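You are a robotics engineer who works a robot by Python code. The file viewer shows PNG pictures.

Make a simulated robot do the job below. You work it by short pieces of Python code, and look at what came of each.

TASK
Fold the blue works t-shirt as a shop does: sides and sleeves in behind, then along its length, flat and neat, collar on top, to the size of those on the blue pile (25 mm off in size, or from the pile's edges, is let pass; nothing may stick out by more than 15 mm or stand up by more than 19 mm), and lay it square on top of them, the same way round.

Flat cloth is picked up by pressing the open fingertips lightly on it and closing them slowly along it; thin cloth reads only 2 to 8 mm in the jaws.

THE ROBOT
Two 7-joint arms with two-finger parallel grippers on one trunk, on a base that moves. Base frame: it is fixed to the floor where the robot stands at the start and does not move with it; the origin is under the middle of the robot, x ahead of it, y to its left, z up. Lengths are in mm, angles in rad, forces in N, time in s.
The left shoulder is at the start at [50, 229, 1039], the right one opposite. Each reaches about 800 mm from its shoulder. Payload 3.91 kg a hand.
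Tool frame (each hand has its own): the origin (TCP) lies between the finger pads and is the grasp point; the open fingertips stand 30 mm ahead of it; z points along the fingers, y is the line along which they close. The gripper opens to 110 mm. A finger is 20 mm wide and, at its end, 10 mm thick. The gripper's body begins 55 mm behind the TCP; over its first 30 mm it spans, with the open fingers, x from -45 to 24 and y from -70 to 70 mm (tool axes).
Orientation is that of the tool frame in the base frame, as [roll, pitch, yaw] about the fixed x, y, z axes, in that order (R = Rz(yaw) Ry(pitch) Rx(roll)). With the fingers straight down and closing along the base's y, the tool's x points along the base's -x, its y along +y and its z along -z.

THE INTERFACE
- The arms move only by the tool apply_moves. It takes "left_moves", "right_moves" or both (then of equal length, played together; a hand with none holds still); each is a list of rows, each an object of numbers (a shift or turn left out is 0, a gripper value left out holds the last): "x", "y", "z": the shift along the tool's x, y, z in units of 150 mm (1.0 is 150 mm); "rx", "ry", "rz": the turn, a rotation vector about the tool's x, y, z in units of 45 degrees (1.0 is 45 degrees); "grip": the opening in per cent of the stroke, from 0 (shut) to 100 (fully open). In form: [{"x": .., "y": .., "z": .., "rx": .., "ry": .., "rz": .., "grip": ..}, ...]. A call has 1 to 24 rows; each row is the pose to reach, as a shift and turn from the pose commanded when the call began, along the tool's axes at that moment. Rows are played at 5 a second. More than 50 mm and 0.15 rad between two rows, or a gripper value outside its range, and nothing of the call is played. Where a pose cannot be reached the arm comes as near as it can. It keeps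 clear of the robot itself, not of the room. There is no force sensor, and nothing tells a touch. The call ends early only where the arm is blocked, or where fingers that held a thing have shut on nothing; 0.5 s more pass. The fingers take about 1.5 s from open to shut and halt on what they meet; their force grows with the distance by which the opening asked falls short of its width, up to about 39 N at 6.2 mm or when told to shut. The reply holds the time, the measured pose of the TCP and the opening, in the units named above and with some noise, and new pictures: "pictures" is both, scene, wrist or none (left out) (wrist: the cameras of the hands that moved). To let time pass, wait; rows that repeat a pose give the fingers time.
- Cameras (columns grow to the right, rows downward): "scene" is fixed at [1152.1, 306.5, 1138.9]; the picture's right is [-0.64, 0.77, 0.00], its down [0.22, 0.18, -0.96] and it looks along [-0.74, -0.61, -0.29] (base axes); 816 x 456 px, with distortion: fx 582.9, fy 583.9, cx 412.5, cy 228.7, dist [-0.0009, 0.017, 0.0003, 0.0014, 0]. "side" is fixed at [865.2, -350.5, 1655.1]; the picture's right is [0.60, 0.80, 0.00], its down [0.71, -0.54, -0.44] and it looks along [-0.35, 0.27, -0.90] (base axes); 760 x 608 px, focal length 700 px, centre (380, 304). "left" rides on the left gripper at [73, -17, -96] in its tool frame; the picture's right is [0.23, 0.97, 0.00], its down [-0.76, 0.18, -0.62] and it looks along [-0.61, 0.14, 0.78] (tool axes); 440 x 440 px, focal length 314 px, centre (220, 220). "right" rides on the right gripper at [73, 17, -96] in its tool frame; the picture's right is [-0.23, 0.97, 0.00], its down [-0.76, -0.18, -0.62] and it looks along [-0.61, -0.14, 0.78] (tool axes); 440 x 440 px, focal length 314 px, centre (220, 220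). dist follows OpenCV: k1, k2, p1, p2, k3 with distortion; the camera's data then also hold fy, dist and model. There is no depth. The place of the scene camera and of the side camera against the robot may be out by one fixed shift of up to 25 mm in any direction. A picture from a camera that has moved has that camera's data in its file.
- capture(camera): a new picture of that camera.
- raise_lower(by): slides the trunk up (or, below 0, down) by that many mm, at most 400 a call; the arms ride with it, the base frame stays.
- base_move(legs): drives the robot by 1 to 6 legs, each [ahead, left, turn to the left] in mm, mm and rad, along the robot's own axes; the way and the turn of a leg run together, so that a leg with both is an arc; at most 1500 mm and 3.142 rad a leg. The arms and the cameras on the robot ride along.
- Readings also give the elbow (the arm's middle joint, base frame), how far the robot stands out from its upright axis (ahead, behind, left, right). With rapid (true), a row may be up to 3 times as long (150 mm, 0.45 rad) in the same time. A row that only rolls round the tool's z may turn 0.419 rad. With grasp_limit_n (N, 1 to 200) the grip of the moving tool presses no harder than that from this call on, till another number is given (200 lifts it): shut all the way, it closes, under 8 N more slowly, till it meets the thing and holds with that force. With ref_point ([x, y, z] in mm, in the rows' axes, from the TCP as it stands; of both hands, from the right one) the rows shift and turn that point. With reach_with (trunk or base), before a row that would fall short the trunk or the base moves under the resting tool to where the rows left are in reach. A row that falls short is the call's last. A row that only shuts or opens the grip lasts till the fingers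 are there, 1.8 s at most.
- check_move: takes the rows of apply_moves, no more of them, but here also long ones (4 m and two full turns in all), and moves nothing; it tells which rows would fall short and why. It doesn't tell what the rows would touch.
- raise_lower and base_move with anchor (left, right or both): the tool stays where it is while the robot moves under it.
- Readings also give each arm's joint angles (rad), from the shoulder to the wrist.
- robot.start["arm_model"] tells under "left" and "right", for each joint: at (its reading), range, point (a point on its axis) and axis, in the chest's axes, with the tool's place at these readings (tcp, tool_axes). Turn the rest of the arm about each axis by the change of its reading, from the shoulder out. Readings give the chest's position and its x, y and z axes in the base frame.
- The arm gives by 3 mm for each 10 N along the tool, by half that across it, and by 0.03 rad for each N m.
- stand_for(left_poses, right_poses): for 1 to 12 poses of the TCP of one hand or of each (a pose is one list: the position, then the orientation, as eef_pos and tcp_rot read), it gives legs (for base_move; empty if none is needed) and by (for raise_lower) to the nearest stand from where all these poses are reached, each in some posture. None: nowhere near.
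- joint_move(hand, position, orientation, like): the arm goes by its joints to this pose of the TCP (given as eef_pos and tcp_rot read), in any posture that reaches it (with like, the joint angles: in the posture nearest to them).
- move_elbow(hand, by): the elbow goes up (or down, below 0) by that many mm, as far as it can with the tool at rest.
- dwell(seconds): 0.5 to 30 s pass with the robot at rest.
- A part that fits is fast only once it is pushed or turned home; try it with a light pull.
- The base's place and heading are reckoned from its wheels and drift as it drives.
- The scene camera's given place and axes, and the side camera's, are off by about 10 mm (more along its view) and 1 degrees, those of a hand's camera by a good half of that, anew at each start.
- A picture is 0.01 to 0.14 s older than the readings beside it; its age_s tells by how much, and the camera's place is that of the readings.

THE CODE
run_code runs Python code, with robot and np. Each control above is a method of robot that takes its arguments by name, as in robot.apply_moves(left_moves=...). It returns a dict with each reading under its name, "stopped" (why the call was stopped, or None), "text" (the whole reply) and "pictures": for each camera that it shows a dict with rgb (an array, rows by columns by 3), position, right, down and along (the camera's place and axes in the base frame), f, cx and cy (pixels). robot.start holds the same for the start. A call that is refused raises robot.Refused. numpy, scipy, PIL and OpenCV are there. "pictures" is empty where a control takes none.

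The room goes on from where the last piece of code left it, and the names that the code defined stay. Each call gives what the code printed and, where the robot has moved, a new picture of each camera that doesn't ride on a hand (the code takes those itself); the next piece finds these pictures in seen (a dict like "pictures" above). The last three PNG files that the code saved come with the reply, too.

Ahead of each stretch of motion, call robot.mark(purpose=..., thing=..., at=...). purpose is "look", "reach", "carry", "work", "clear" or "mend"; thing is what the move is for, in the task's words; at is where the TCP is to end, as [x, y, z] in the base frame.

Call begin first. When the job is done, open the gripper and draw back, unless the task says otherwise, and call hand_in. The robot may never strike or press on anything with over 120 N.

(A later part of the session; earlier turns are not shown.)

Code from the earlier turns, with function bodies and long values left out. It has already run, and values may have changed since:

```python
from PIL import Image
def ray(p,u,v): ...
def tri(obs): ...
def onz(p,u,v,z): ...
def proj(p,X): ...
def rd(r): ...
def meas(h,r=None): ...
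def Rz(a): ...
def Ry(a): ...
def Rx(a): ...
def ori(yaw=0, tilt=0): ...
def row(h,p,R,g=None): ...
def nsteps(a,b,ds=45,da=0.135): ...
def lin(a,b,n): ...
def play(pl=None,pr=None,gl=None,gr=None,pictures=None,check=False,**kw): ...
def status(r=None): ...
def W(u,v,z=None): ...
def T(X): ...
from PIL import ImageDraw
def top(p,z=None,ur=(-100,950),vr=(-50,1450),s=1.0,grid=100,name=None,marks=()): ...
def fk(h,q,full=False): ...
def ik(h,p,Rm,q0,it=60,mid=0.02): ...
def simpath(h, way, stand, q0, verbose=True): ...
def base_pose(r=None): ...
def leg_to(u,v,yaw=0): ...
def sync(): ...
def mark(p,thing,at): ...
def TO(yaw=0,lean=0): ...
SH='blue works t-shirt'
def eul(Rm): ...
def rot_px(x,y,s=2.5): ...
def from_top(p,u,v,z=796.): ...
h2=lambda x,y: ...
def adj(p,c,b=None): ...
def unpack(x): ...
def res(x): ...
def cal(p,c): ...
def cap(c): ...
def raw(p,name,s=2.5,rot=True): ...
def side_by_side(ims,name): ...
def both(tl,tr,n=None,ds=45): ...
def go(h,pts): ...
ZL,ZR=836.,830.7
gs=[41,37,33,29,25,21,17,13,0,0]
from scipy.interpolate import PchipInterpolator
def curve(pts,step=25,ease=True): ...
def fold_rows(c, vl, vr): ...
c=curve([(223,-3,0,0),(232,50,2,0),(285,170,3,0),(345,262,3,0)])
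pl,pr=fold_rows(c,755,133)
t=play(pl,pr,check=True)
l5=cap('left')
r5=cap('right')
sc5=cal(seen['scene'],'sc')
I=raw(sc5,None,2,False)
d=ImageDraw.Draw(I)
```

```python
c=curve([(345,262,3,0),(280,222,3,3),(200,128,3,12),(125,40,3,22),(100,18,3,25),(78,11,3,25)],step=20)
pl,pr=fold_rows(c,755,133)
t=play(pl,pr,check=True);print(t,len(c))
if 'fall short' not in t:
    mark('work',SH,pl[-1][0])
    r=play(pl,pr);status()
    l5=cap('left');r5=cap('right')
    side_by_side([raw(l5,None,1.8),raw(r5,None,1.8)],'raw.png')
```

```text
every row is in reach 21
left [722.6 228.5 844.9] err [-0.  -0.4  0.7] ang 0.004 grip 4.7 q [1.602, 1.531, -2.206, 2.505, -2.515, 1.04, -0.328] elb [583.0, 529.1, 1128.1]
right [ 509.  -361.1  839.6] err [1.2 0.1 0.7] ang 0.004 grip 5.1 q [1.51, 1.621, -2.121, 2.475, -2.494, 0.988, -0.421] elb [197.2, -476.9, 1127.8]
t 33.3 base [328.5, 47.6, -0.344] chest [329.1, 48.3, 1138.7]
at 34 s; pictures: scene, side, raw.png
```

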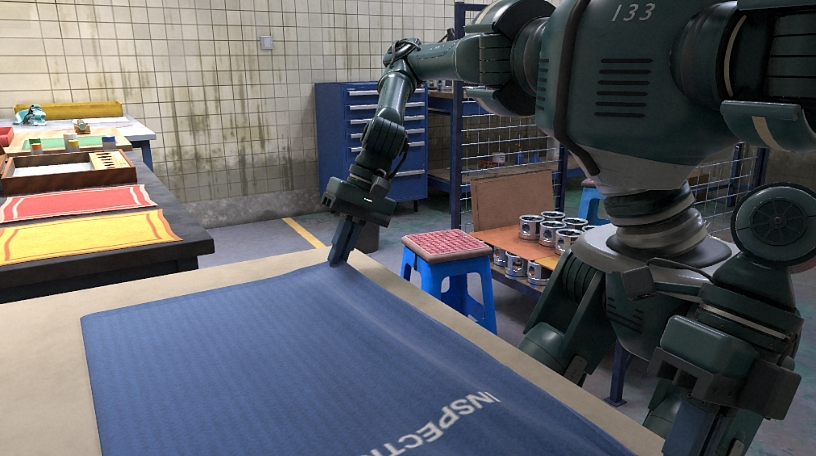

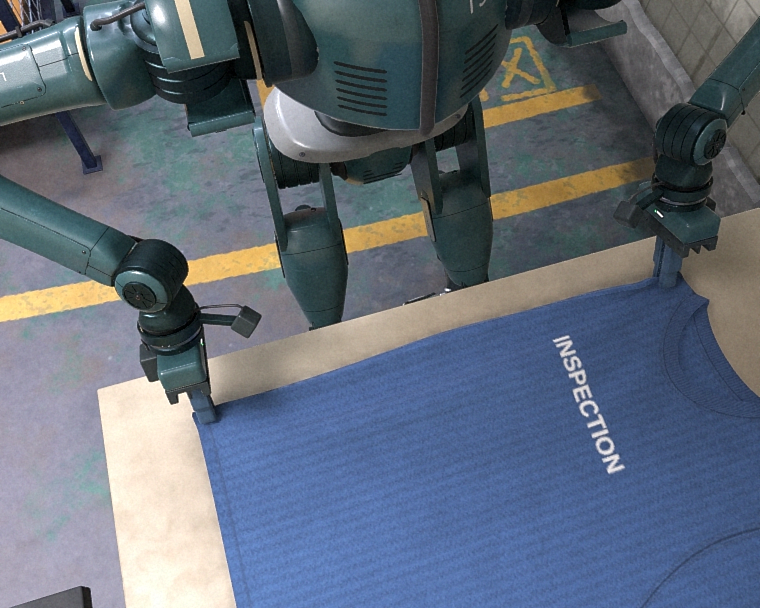

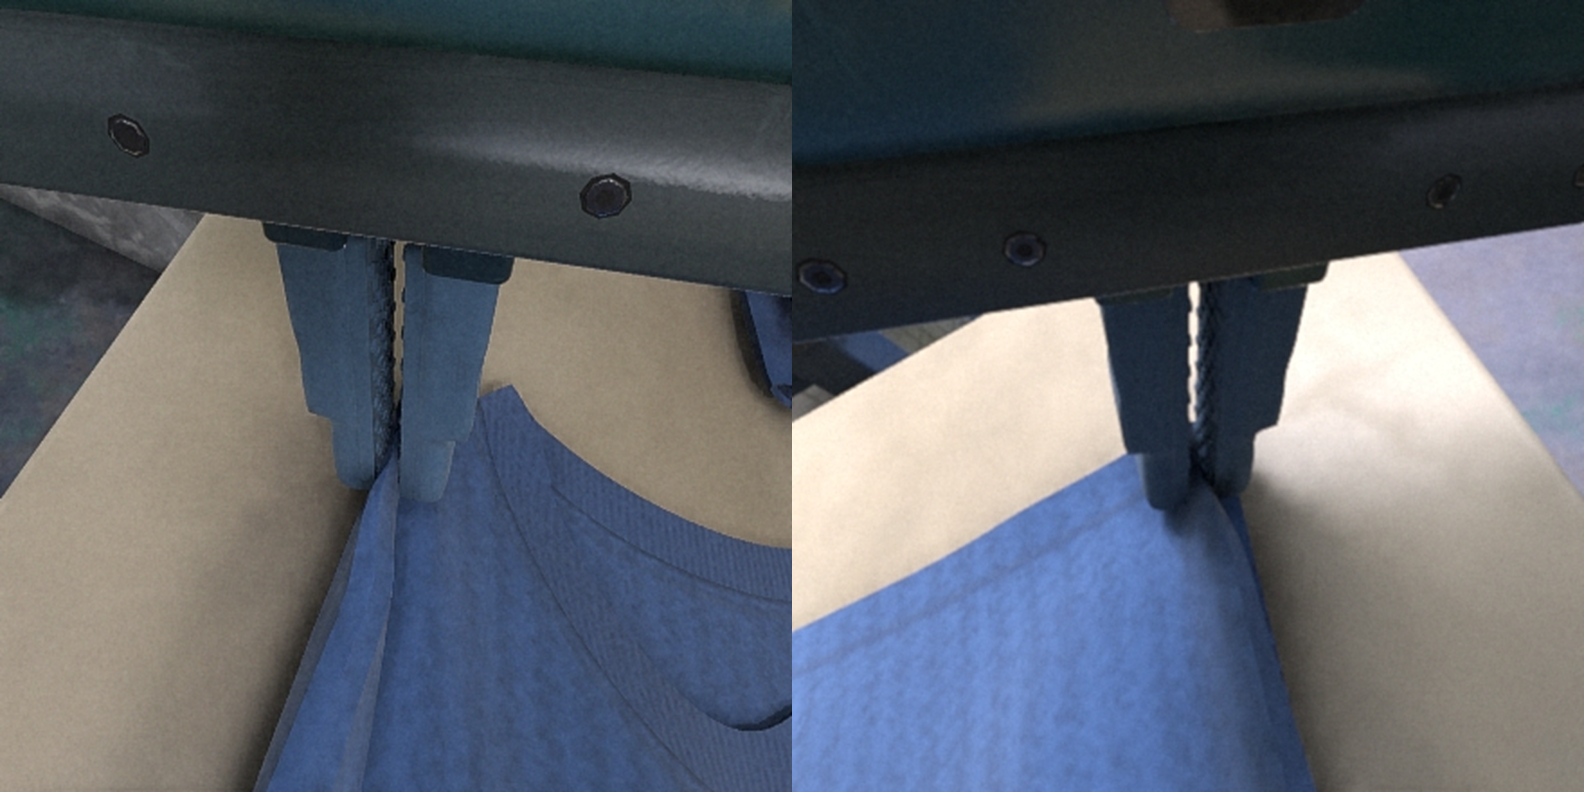

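```python
c=np.array([(77,11,1,25),(75,12,0,25),(73,14,0,24),(69,28,0,20),(70,55,0,15),(95,85,0,10),(135,105,0,5),(180,115,0,0),(225,118,0,0),(260,118,0,0)],float)
g=[12,22,28,32,38,45,45,45,45,45]
pl,pr=fold_rows(c,755,133)
t=play(pl,pr,g,g,check=True);print(t,len(c))
if 'fall short' not in t:
    mark('clear',SH,pl[-1][0])
    r=play(pl,pr,g,g);status()
    ZT=803.
    l6=cap('left');r6=cap('right');sd6=cap('side');sc6=cap('scene')
    side_by_side([top(l6,ur=(0,550),vr=(600,900),s=2,grid=50),top(r6,ur=(0,550),vr=(0,300),s=2,grid=50)],'top.png')
    top(sd6,ur=(0,550),vr=(50,900),s=1.8,grid=50,name='tsd.png');top(sc6,ur=(0,600),vr=(50,900),s=1.8,grid=50,name='tsc.png')
```

```text
left hand would fall short: row 4 (row 4: joint 4 at its end (1 is at the shoulder); short by 16.0 mm and 0.07 rad; another posture of the arm reaches the last pose; with reach_with the robot looks for a place from which the rows are in reach) 10
at 34 s; pictures: scene, side
```

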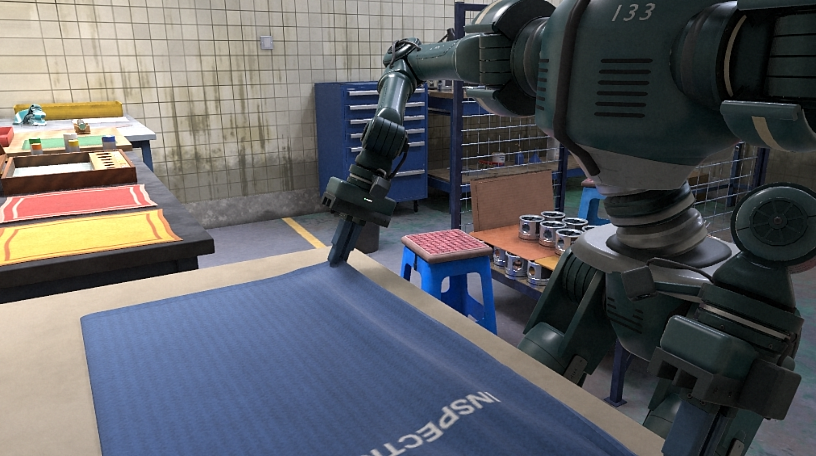

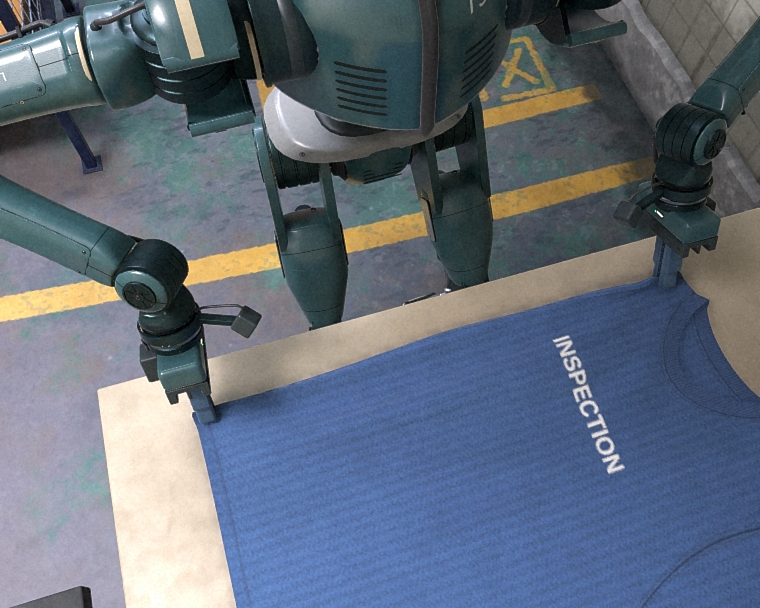

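```python
c=np.array([(77,11,1,24),(74,12,0,21),(71,14,0,17),(68,26,0,11),(68,52,0,5),(90,82,0,2),(130,103,0,0),(175,115,0,0),(220,118,0,0),(260,118,0,0)],float)
g=[12,22,28,32,38,45,45,45,45,45]
pl,pr=fold_rows(c,755,133)
t=play(pl,pr,g,g,check=True);print(t,len(c))
if 'fall short' not in t:
    mark('clear',SH,pl[-1][0])
    r=play(pl,pr,g,g);status()
    ZT=803.
    l6=cap('left');r6=cap('right');sd6=cap('side');sc6=cap('scene')
    side_by_side([top(l6,ur=(0,550),vr=(600,900),s=2,grid=50),top(r6,ur=(0,550),vr=(0,300),s=2,grid=50)],'top.png')
    top(sd6,ur=(0,550),vr=(50,900),s=1.8,grid=50,name='tsd.png');top(sc6,ur=(0,600),vr=(50,900),s=1.8,grid=50,name='tsc.png')
```

```text
every row is in reach 10
left [904.3 158.9 954.4] err [-0.2 -0.6  0.4] ang 0.006 grip 49.9 q [1.773, 0.899, -1.852, 1.567, -1.44, 1.449, -0.942] elb [722.9, 396.0, 1178.0]
right [ 692.2 -424.6  948.6] err [ 0.4  0.3 -0.1] ang 0.004 grip 49.9 q [1.707, 0.967, -1.772, 1.566, -1.492, 1.487, -0.979] elb [398.1, -478.0, 1162.9]
t 36.1 base [328.4, 47.7, -0.344] chest [329.0, 48.4, 1141.2]
at 36 s; pictures: scene, side, top.png, tsd.png, tsc.png
```

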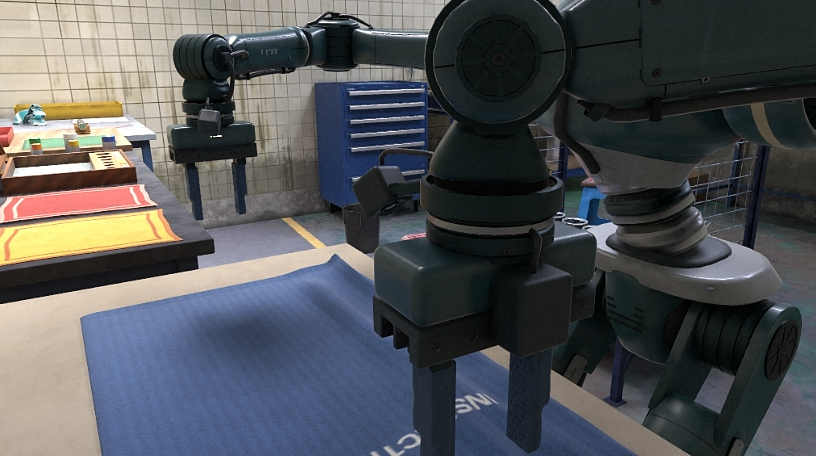

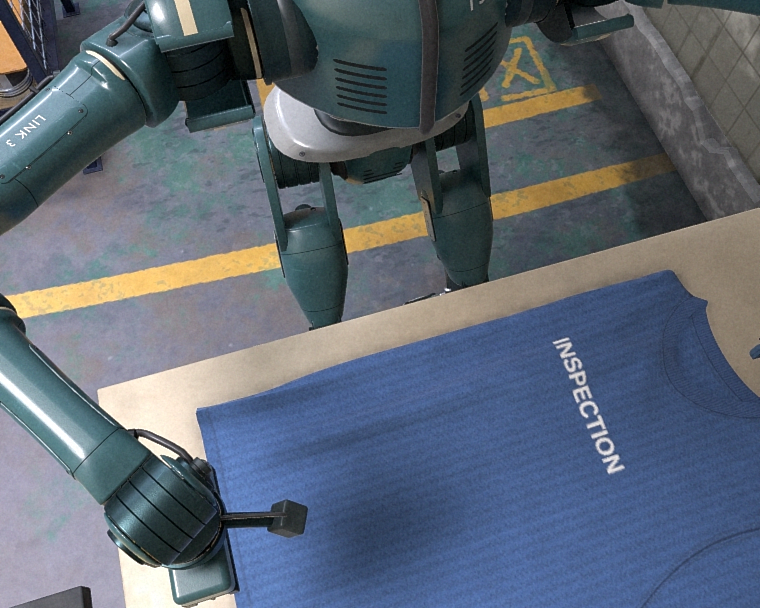

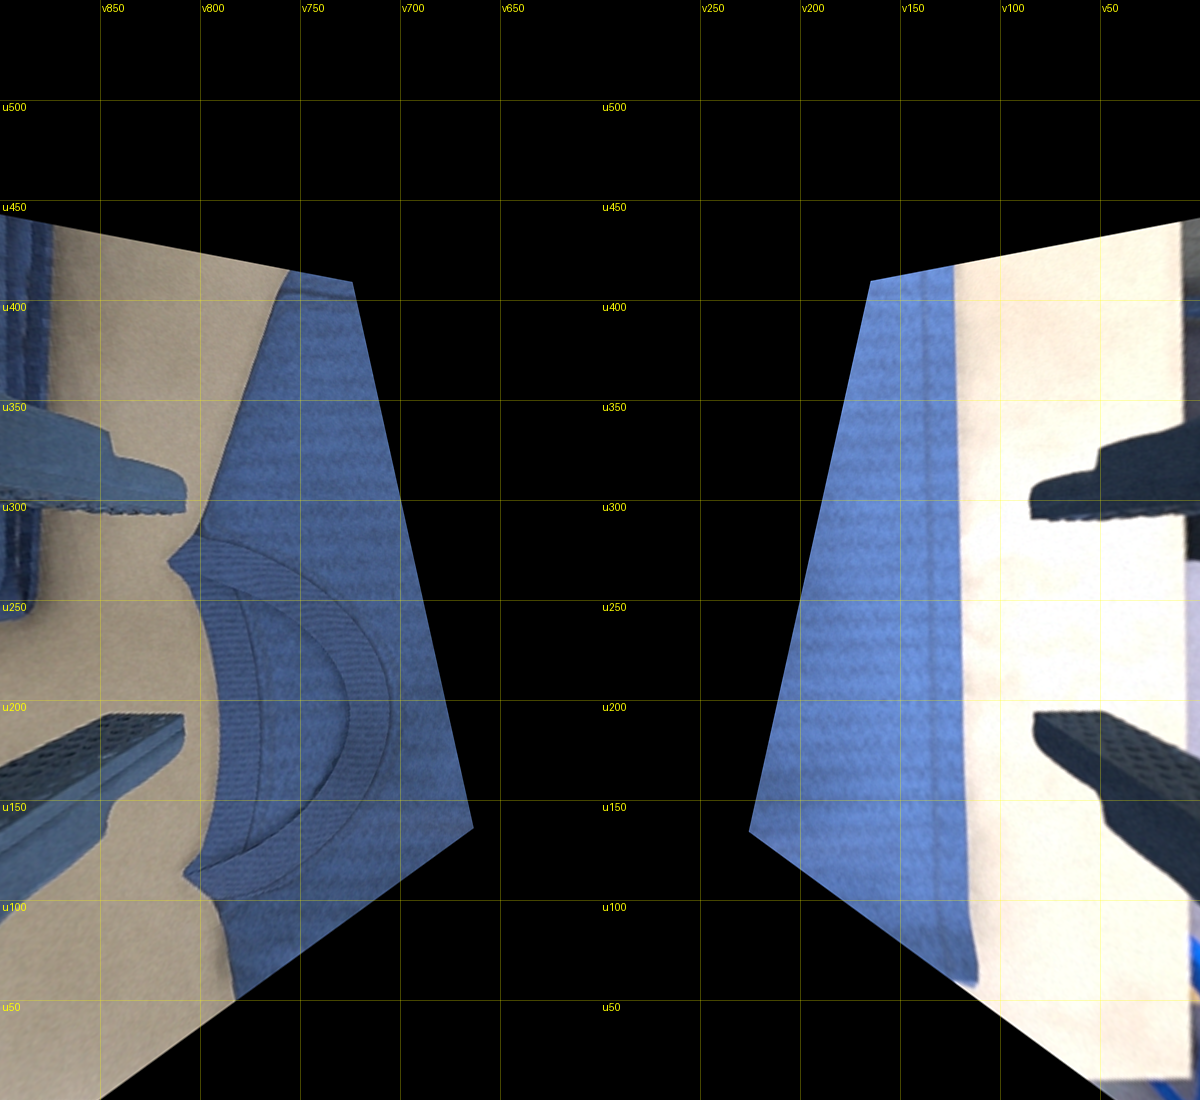

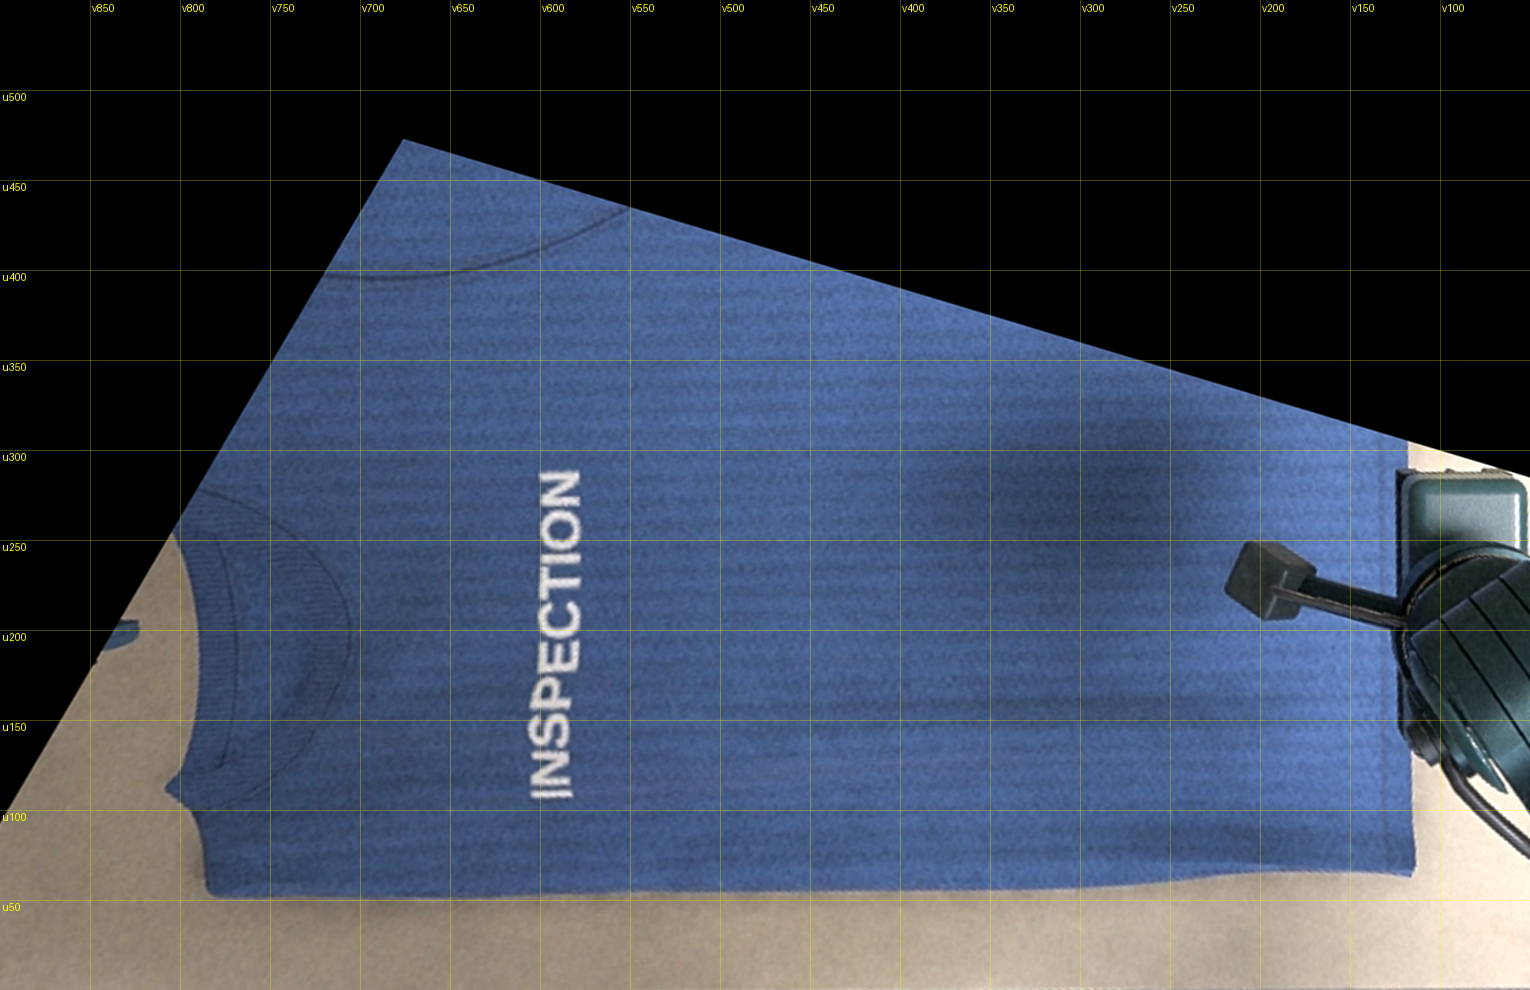

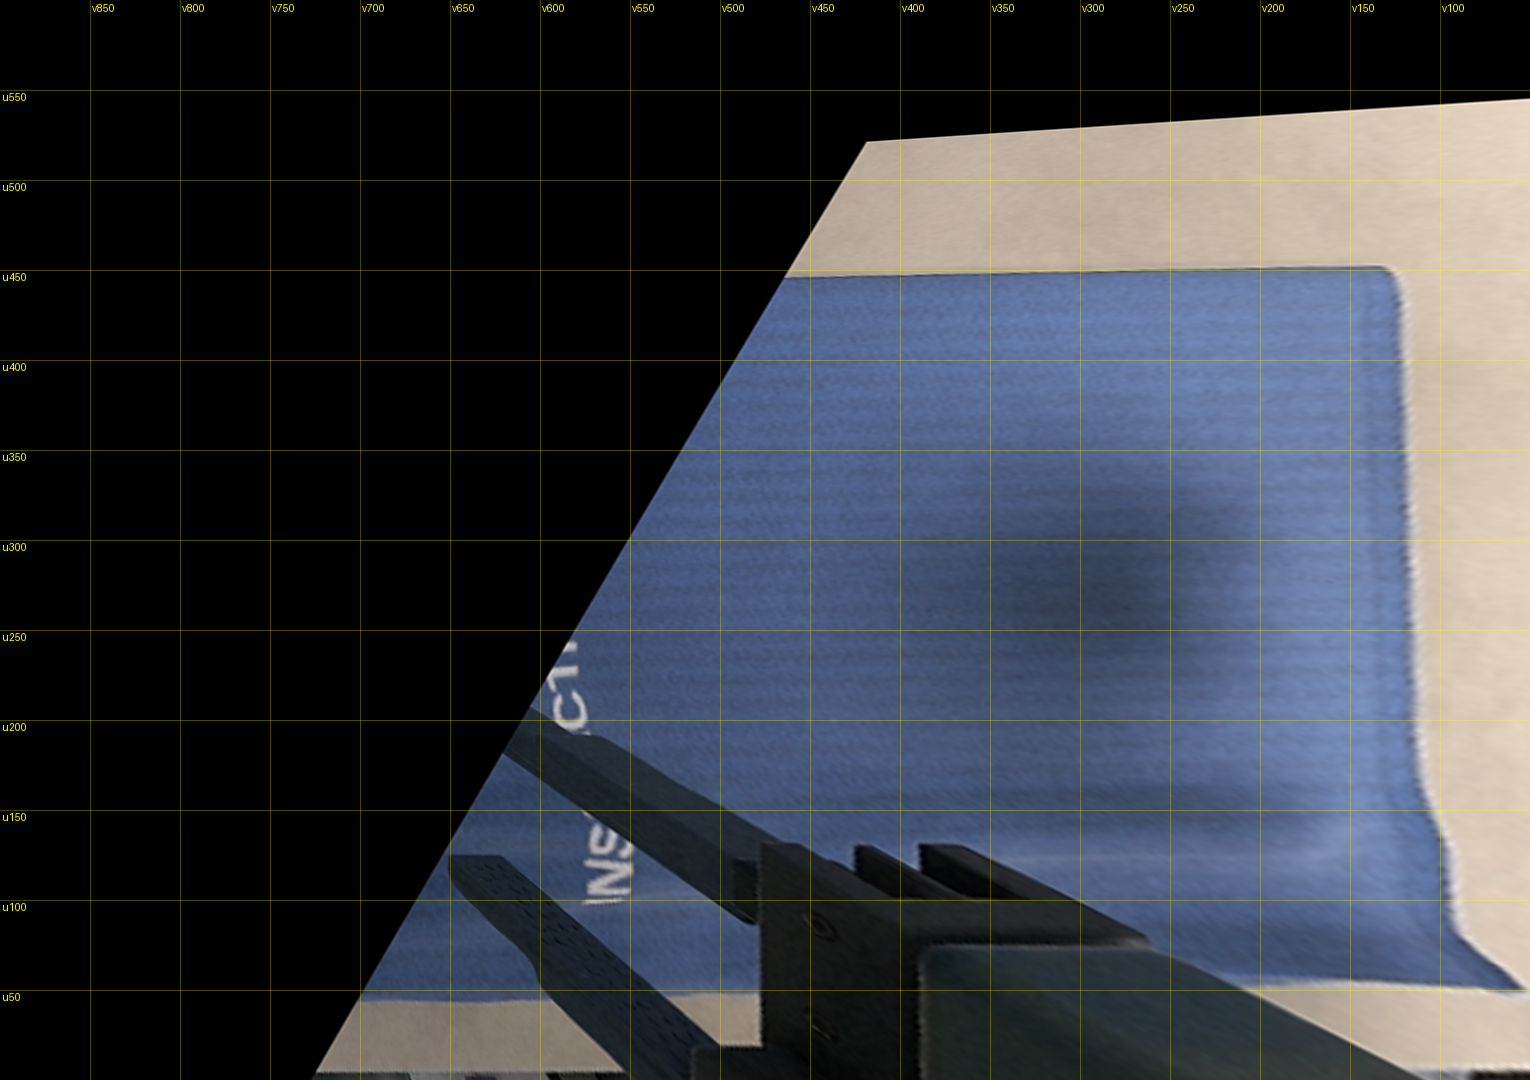

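```python
UL,UR,VL,VR=333.,346.,757.,139.
def tipo(h,u,v,hh,yaw,lean=0):
    Rm=TO(yaw,lean);tip=W(u,v,(ZL if h=='left' else ZR)-30+hh);return (tip-30*Rm[:,2],Rm)
fr=[(.3,108),(.6,88),(.85,62),(1,36),(1,16),(1,5),(1,0),(1,-3)]
pl=[tipo('left',260+(UL-260)*f,755+(VL-755)*f,hh,90) for f,hh in fr]
pr=[tipo('right',260+(UR-260)*f,133+(VR-133)*f,hh,-90) for f,hh in fr]
t=play(pl,pr,check=True);print(t)
if 'fall short' not in t:
    mark('reach',SH,pl[-1][0])
    r=play(pl,pr);status()
    l6=cap('left');r6=cap('right')
    side_by_side([top(l6,z=806,ur=(200,500),vr=(650,900),s=3,grid=50,marks=[(UL,VL)]),top(r6,z=801,ur=(200,500),vr=(0,250),s=3,grid=50,marks=[(UR,VR)])],'top.png')
```

```text
every row is in reach
left [973.6 135.8 836.9] err [-0.2 -0.7  3.9] ang 0.004 grip 49.9 q [1.497, 0.635, -1.852, 1.068, -1.464, 1.257, -1.157] elb [754.2, 320.1, 1116.0]
right [ 775.5 -449.   830.1] err [ 0.8 -0.3  2.4] ang 0.003 grip 49.9 q [1.438, 0.632, -1.768, 0.97, -1.504, 1.285, -1.225] elb [487.9, -429.0, 1103.1]
t 38.2 base [328.4, 47.6, -0.344] chest [328.2, 48.6, 1141.2]
at 38 s; pictures: scene, side, top.png
```

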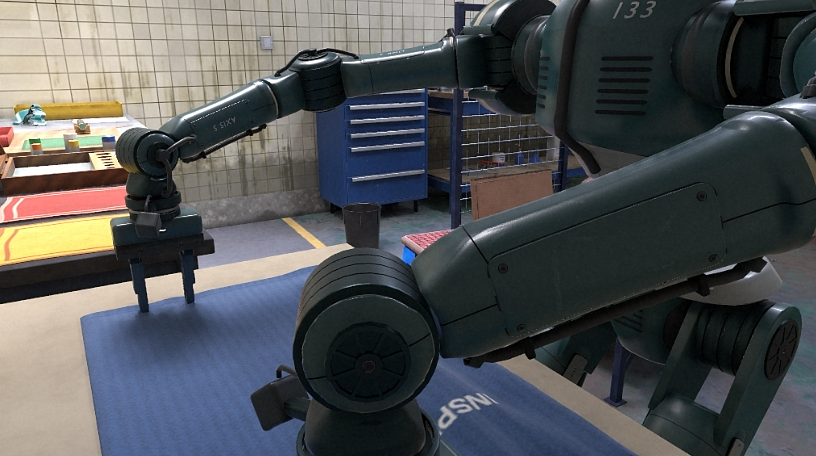

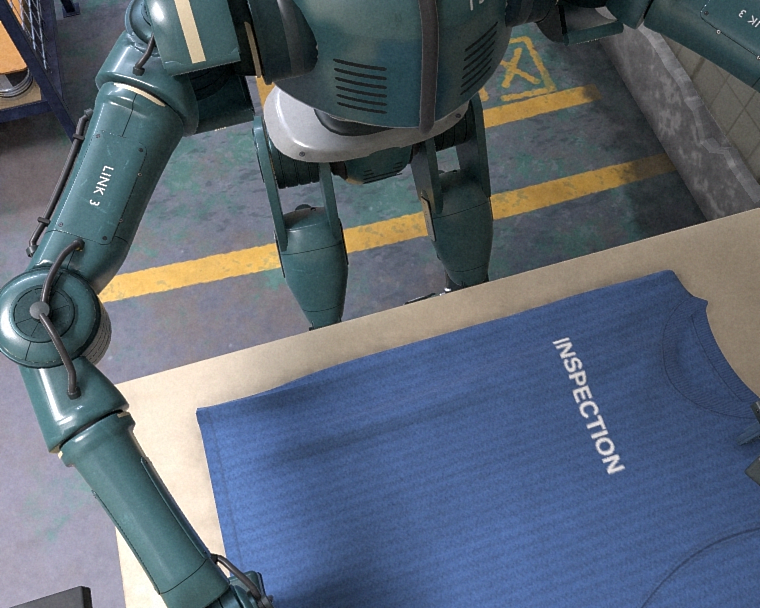

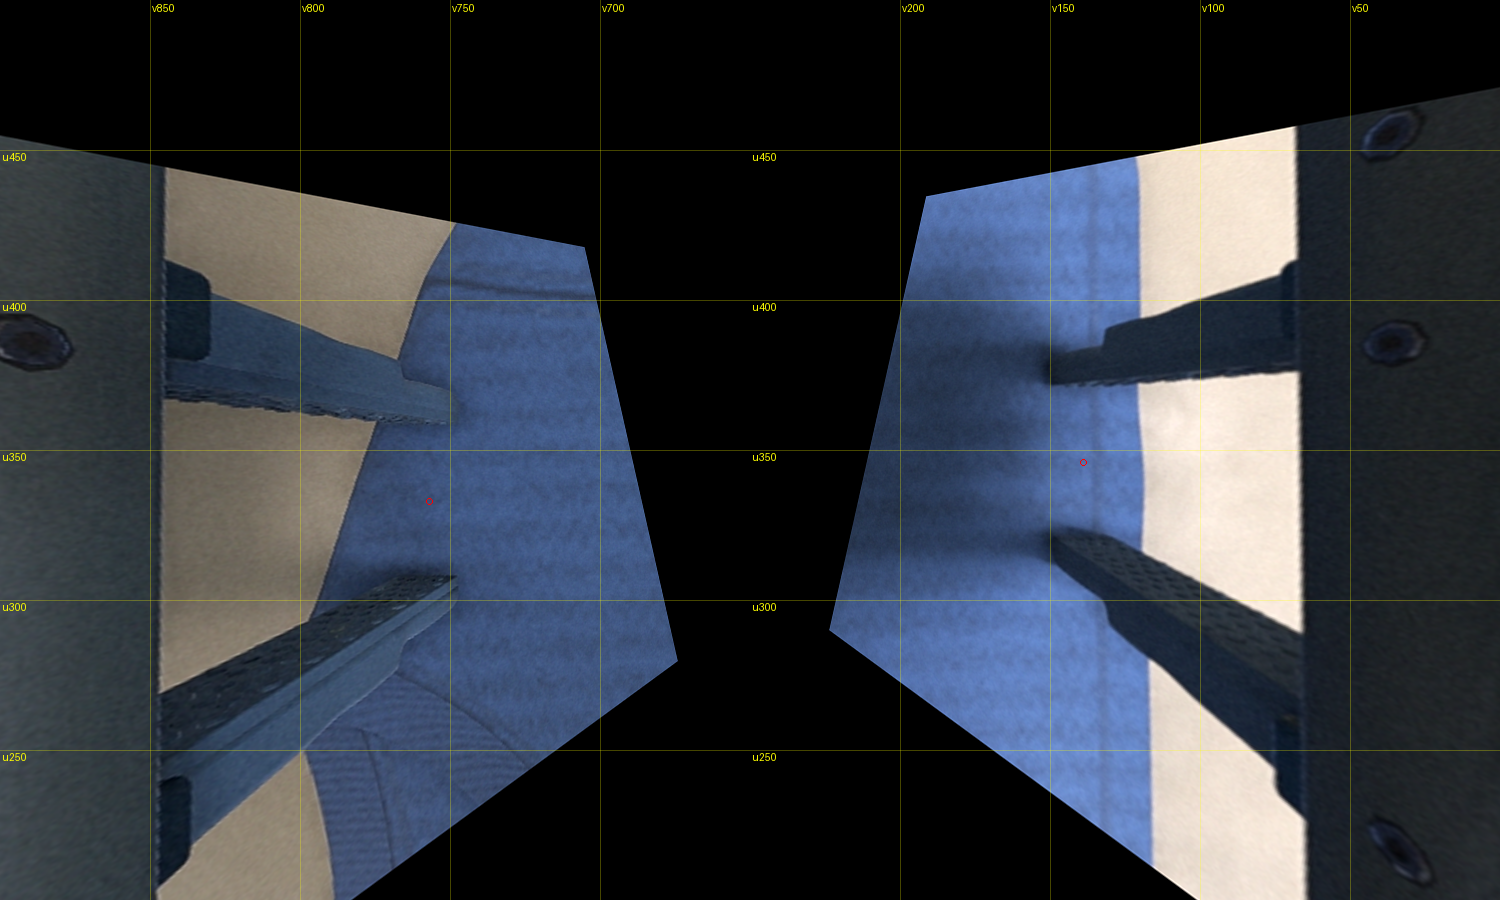

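```python
ws=[46,42,38,34,30,26,22,18,14,5,5,5]
g=[w/1.1 if w>10 else 0 for w in ws]
pl=[tipo('left',UL-(49.9-w)/2,VL,-2.5,90) for w in ws]
pr=[tipo('right',UR-(49.9-w)/2,VR,-3,-90) for w in ws]
mark('work',SH,pl[-1][0])
r=play(pl,pr,g,g);status()
l5=cap('left');r5=cap('right')
side_by_side([raw(l5,None,1.8),raw(r5,None,1.8)],'raw.png')
def fold2(c):
    pl=[];pr=[]
    for du,hh,s,ln in c:
        pl.append(tipo('left',UL+du,VL+s,hh,90,ln));pr.append(tipo('right',UR+du,VR-s,hh,-90,ln))
    return pl,pr
c=curve([(-22,-3,0,0),(-36,55,2,0),(-90,152,3,0),(-180,226,3,0),(-280,256,3,0)])
pl,pr=fold2(c);print(play(pl,pr,check=True))
```

```text
left [953.  142.7 837. ] err [ 0.3 -1.4  3.5] ang 0.008 grip 4.7 q [1.536, 0.707, -1.899, 1.216, -1.468, 1.227, -1.087] elb [749.2, 341.0, 1124.1]
right [ 754.5 -441.   830.1] err [0.9 0.  2.4] ang 0.009 grip 5.5 q [1.477, 0.719, -1.824, 1.143, -1.504, 1.246, -1.14] elb [467.0, -445.1, 1111.1]
t 40.9 base [328.5, 47.6, -0.344] chest [328.4, 48.1, 1139.4]
every row is in reach
at 41 s; pictures: scene, side, raw.png
```

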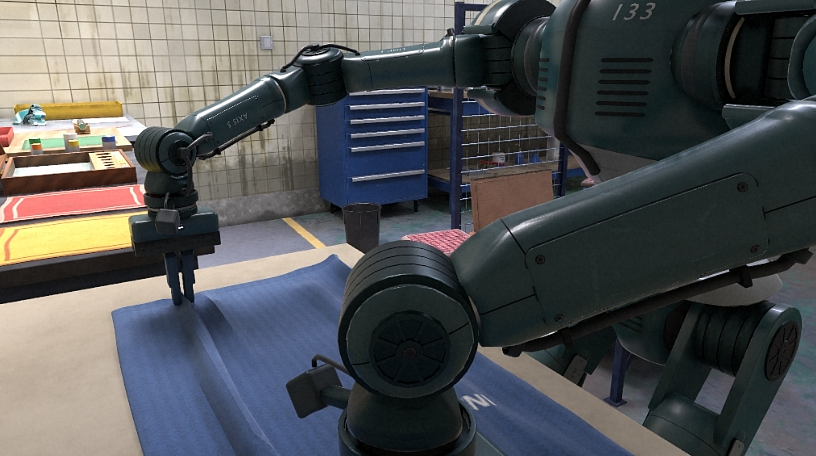

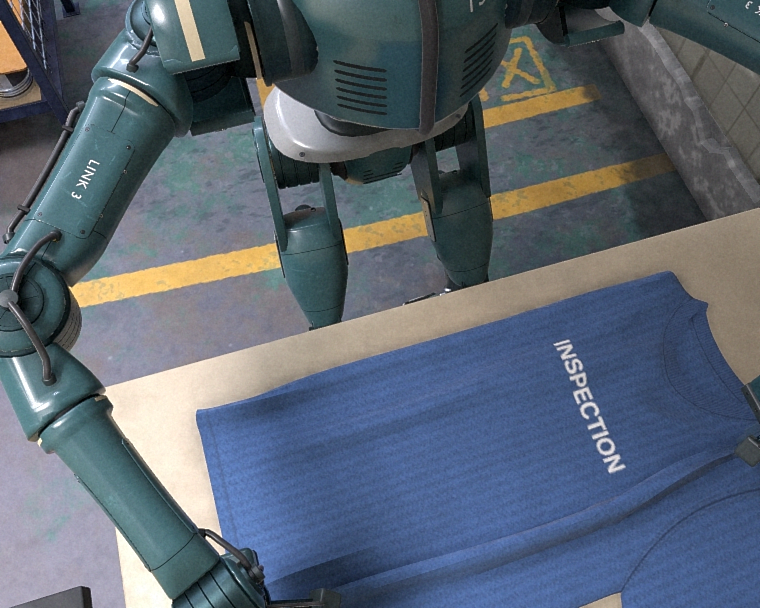

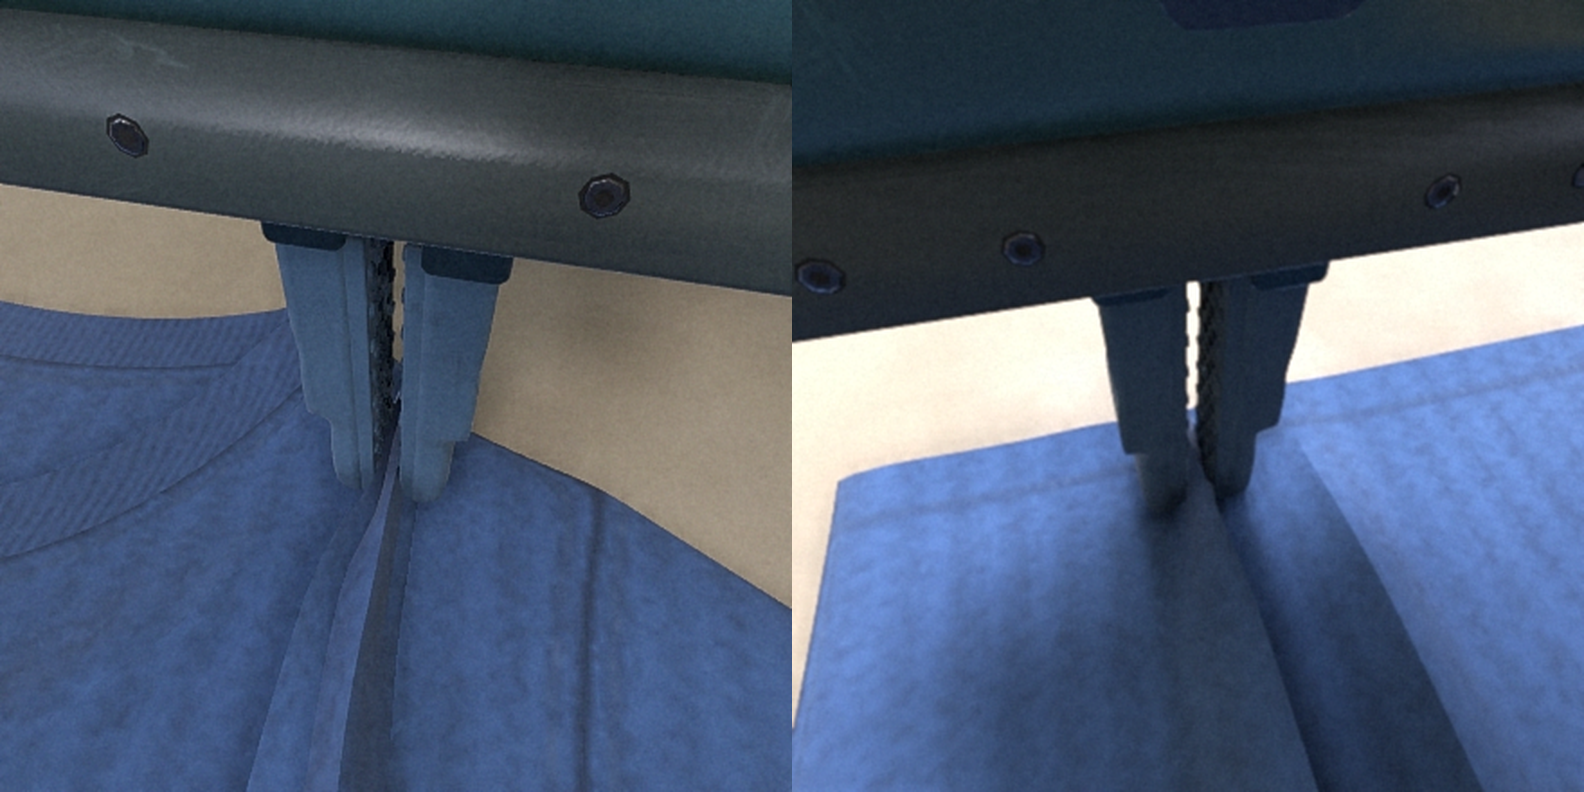

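```python
c=curve([(-22,-3,0,0),(-36,55,2,0),(-90,152,3,0),(-180,226,3,0),(-278,254,3,0)],step=22)
pl,pr=fold2(c)
mark('work',SH,pl[-1][0])
r=play(pl,pr);status()
l5=cap('left');r5=cap('right')
side_by_side([raw(l5,None,1.8),raw(r5,None,1.8)],'raw.png')
sd7=cap('side');sc7=cap('scene')
raw(sd7,'sd.png',2,False);raw(sc7,'sc.png',2,False)
```

```text
left [ 713.2  233.9 1089.7] err [-0.4 -0.5 -0.3] ang 0.004 grip 4.7 q [2.138, 1.353, -1.63, 2.264, -1.154, 1.868, -0.607] elb [622.0, 504.0, 1185.0]
right [ 512.8 -356.2 1084.5] err [ 0.4  0.3 -0.2] ang 0.002 grip 5.5 q [2.037, 1.388, -1.553, 2.227, -1.199, 1.887, -0.663] elb [263.0, -491.1, 1173.9]
t 45.6 base [328.5, 47.6, -0.344] chest [329.1, 48.4, 1139.4]
at 47 s; pictures: scene, side, raw.png, sd.png, sc.png
```

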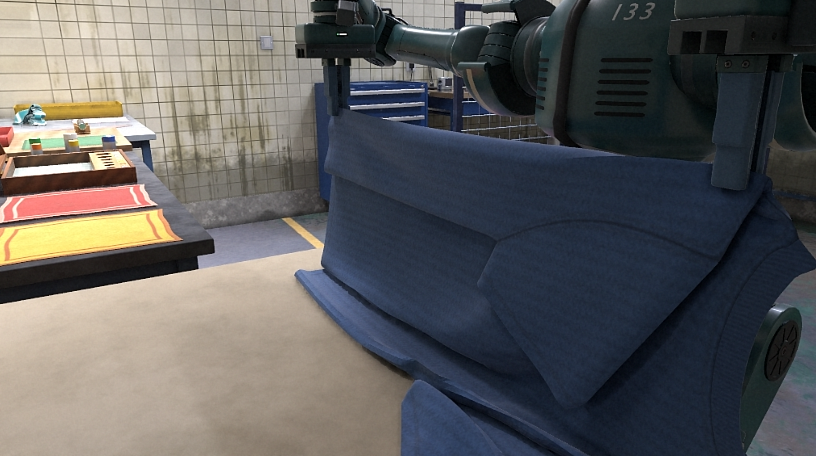

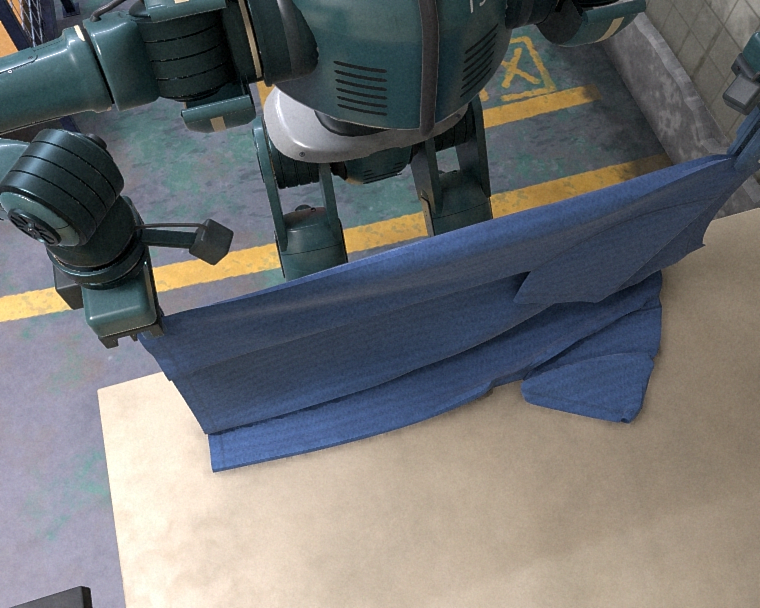

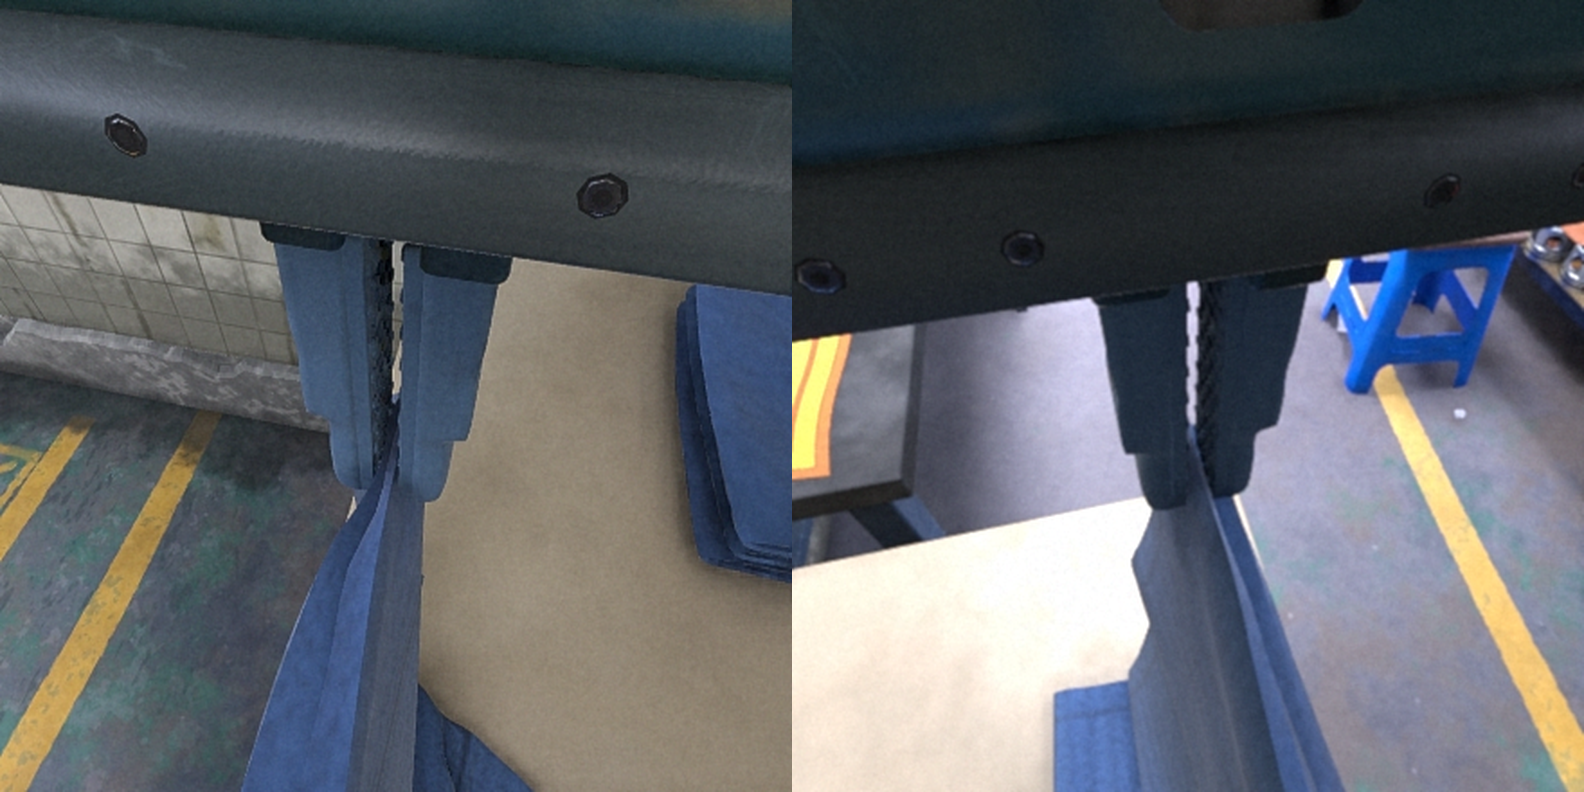

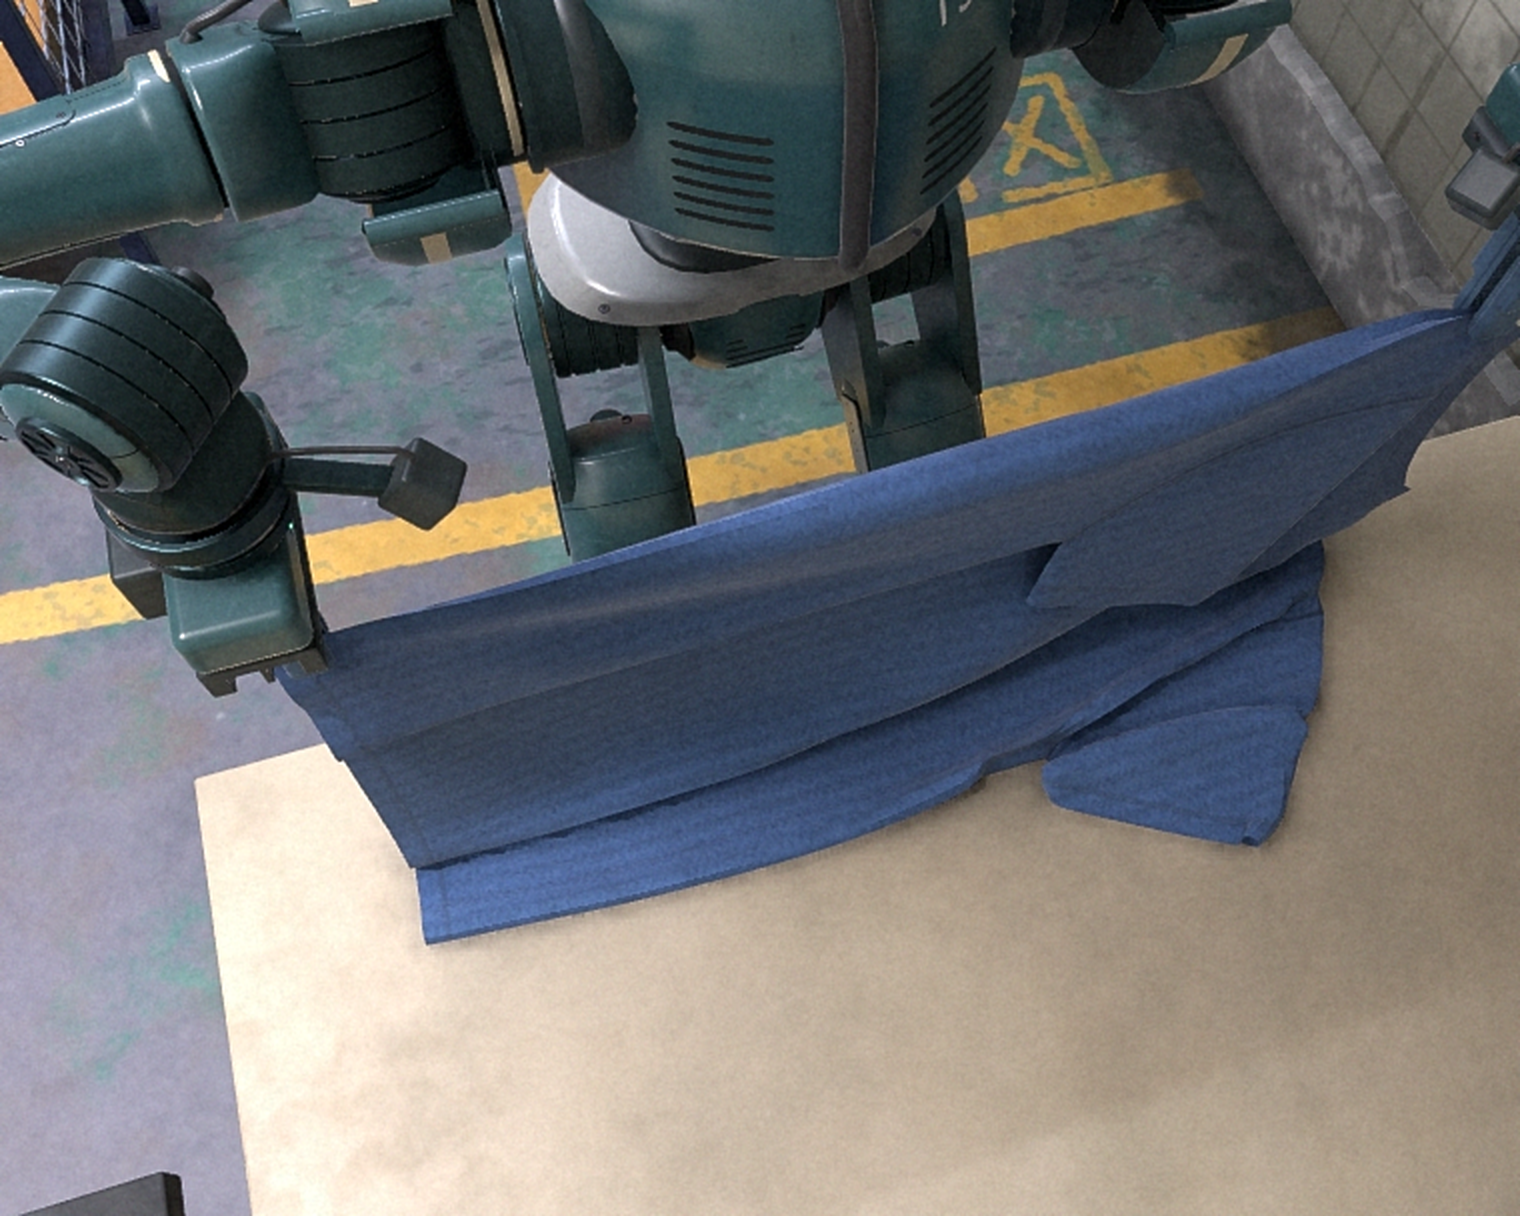

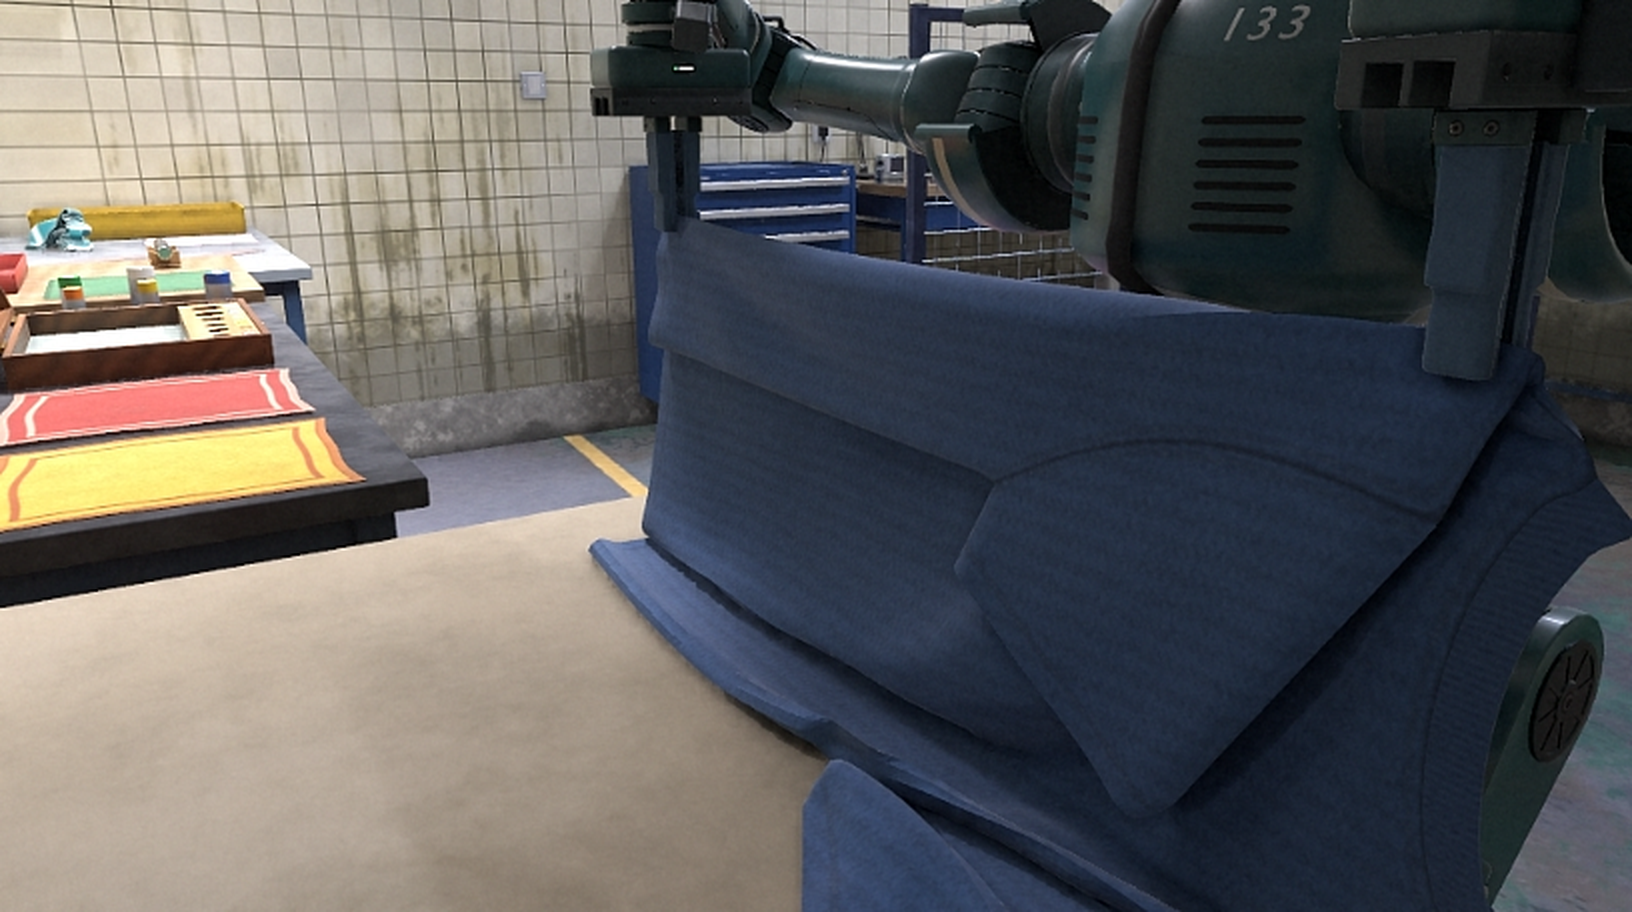

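```python
def avgcap(c,n=4):
    ps=[cap(c) for i in range(n)];p=dict(ps[-1]);p['rgb']=np.mean([q['rgb'] for q in ps],0).round().astype('u1');return p
def bright(p,g=1.8):
    q=dict(p);q['rgb']=np.clip(p['rgb'].astype(float)*g,0,255).astype('u1');return q
sd7=avgcap('side');sc7=avgcap('scene')
top(bright(sd7),z=808,ur=(0,300),vr=(80,820),s=2.3,grid=50,name='tsd.png')
Image.fromarray(bright(sd7,2)['rgb'][250:440,440:690]).resize((1500,1140),Image.BICUBIC).save('z1.png')
Image.fromarray(bright(sc7,2.3)['rgb'][250:456,280:640]).resize((1440,824),Image.BICUBIC).save('z2.png')
```

```text
at 47 s; pictures: tsd.png, z1.png, z2.png
```

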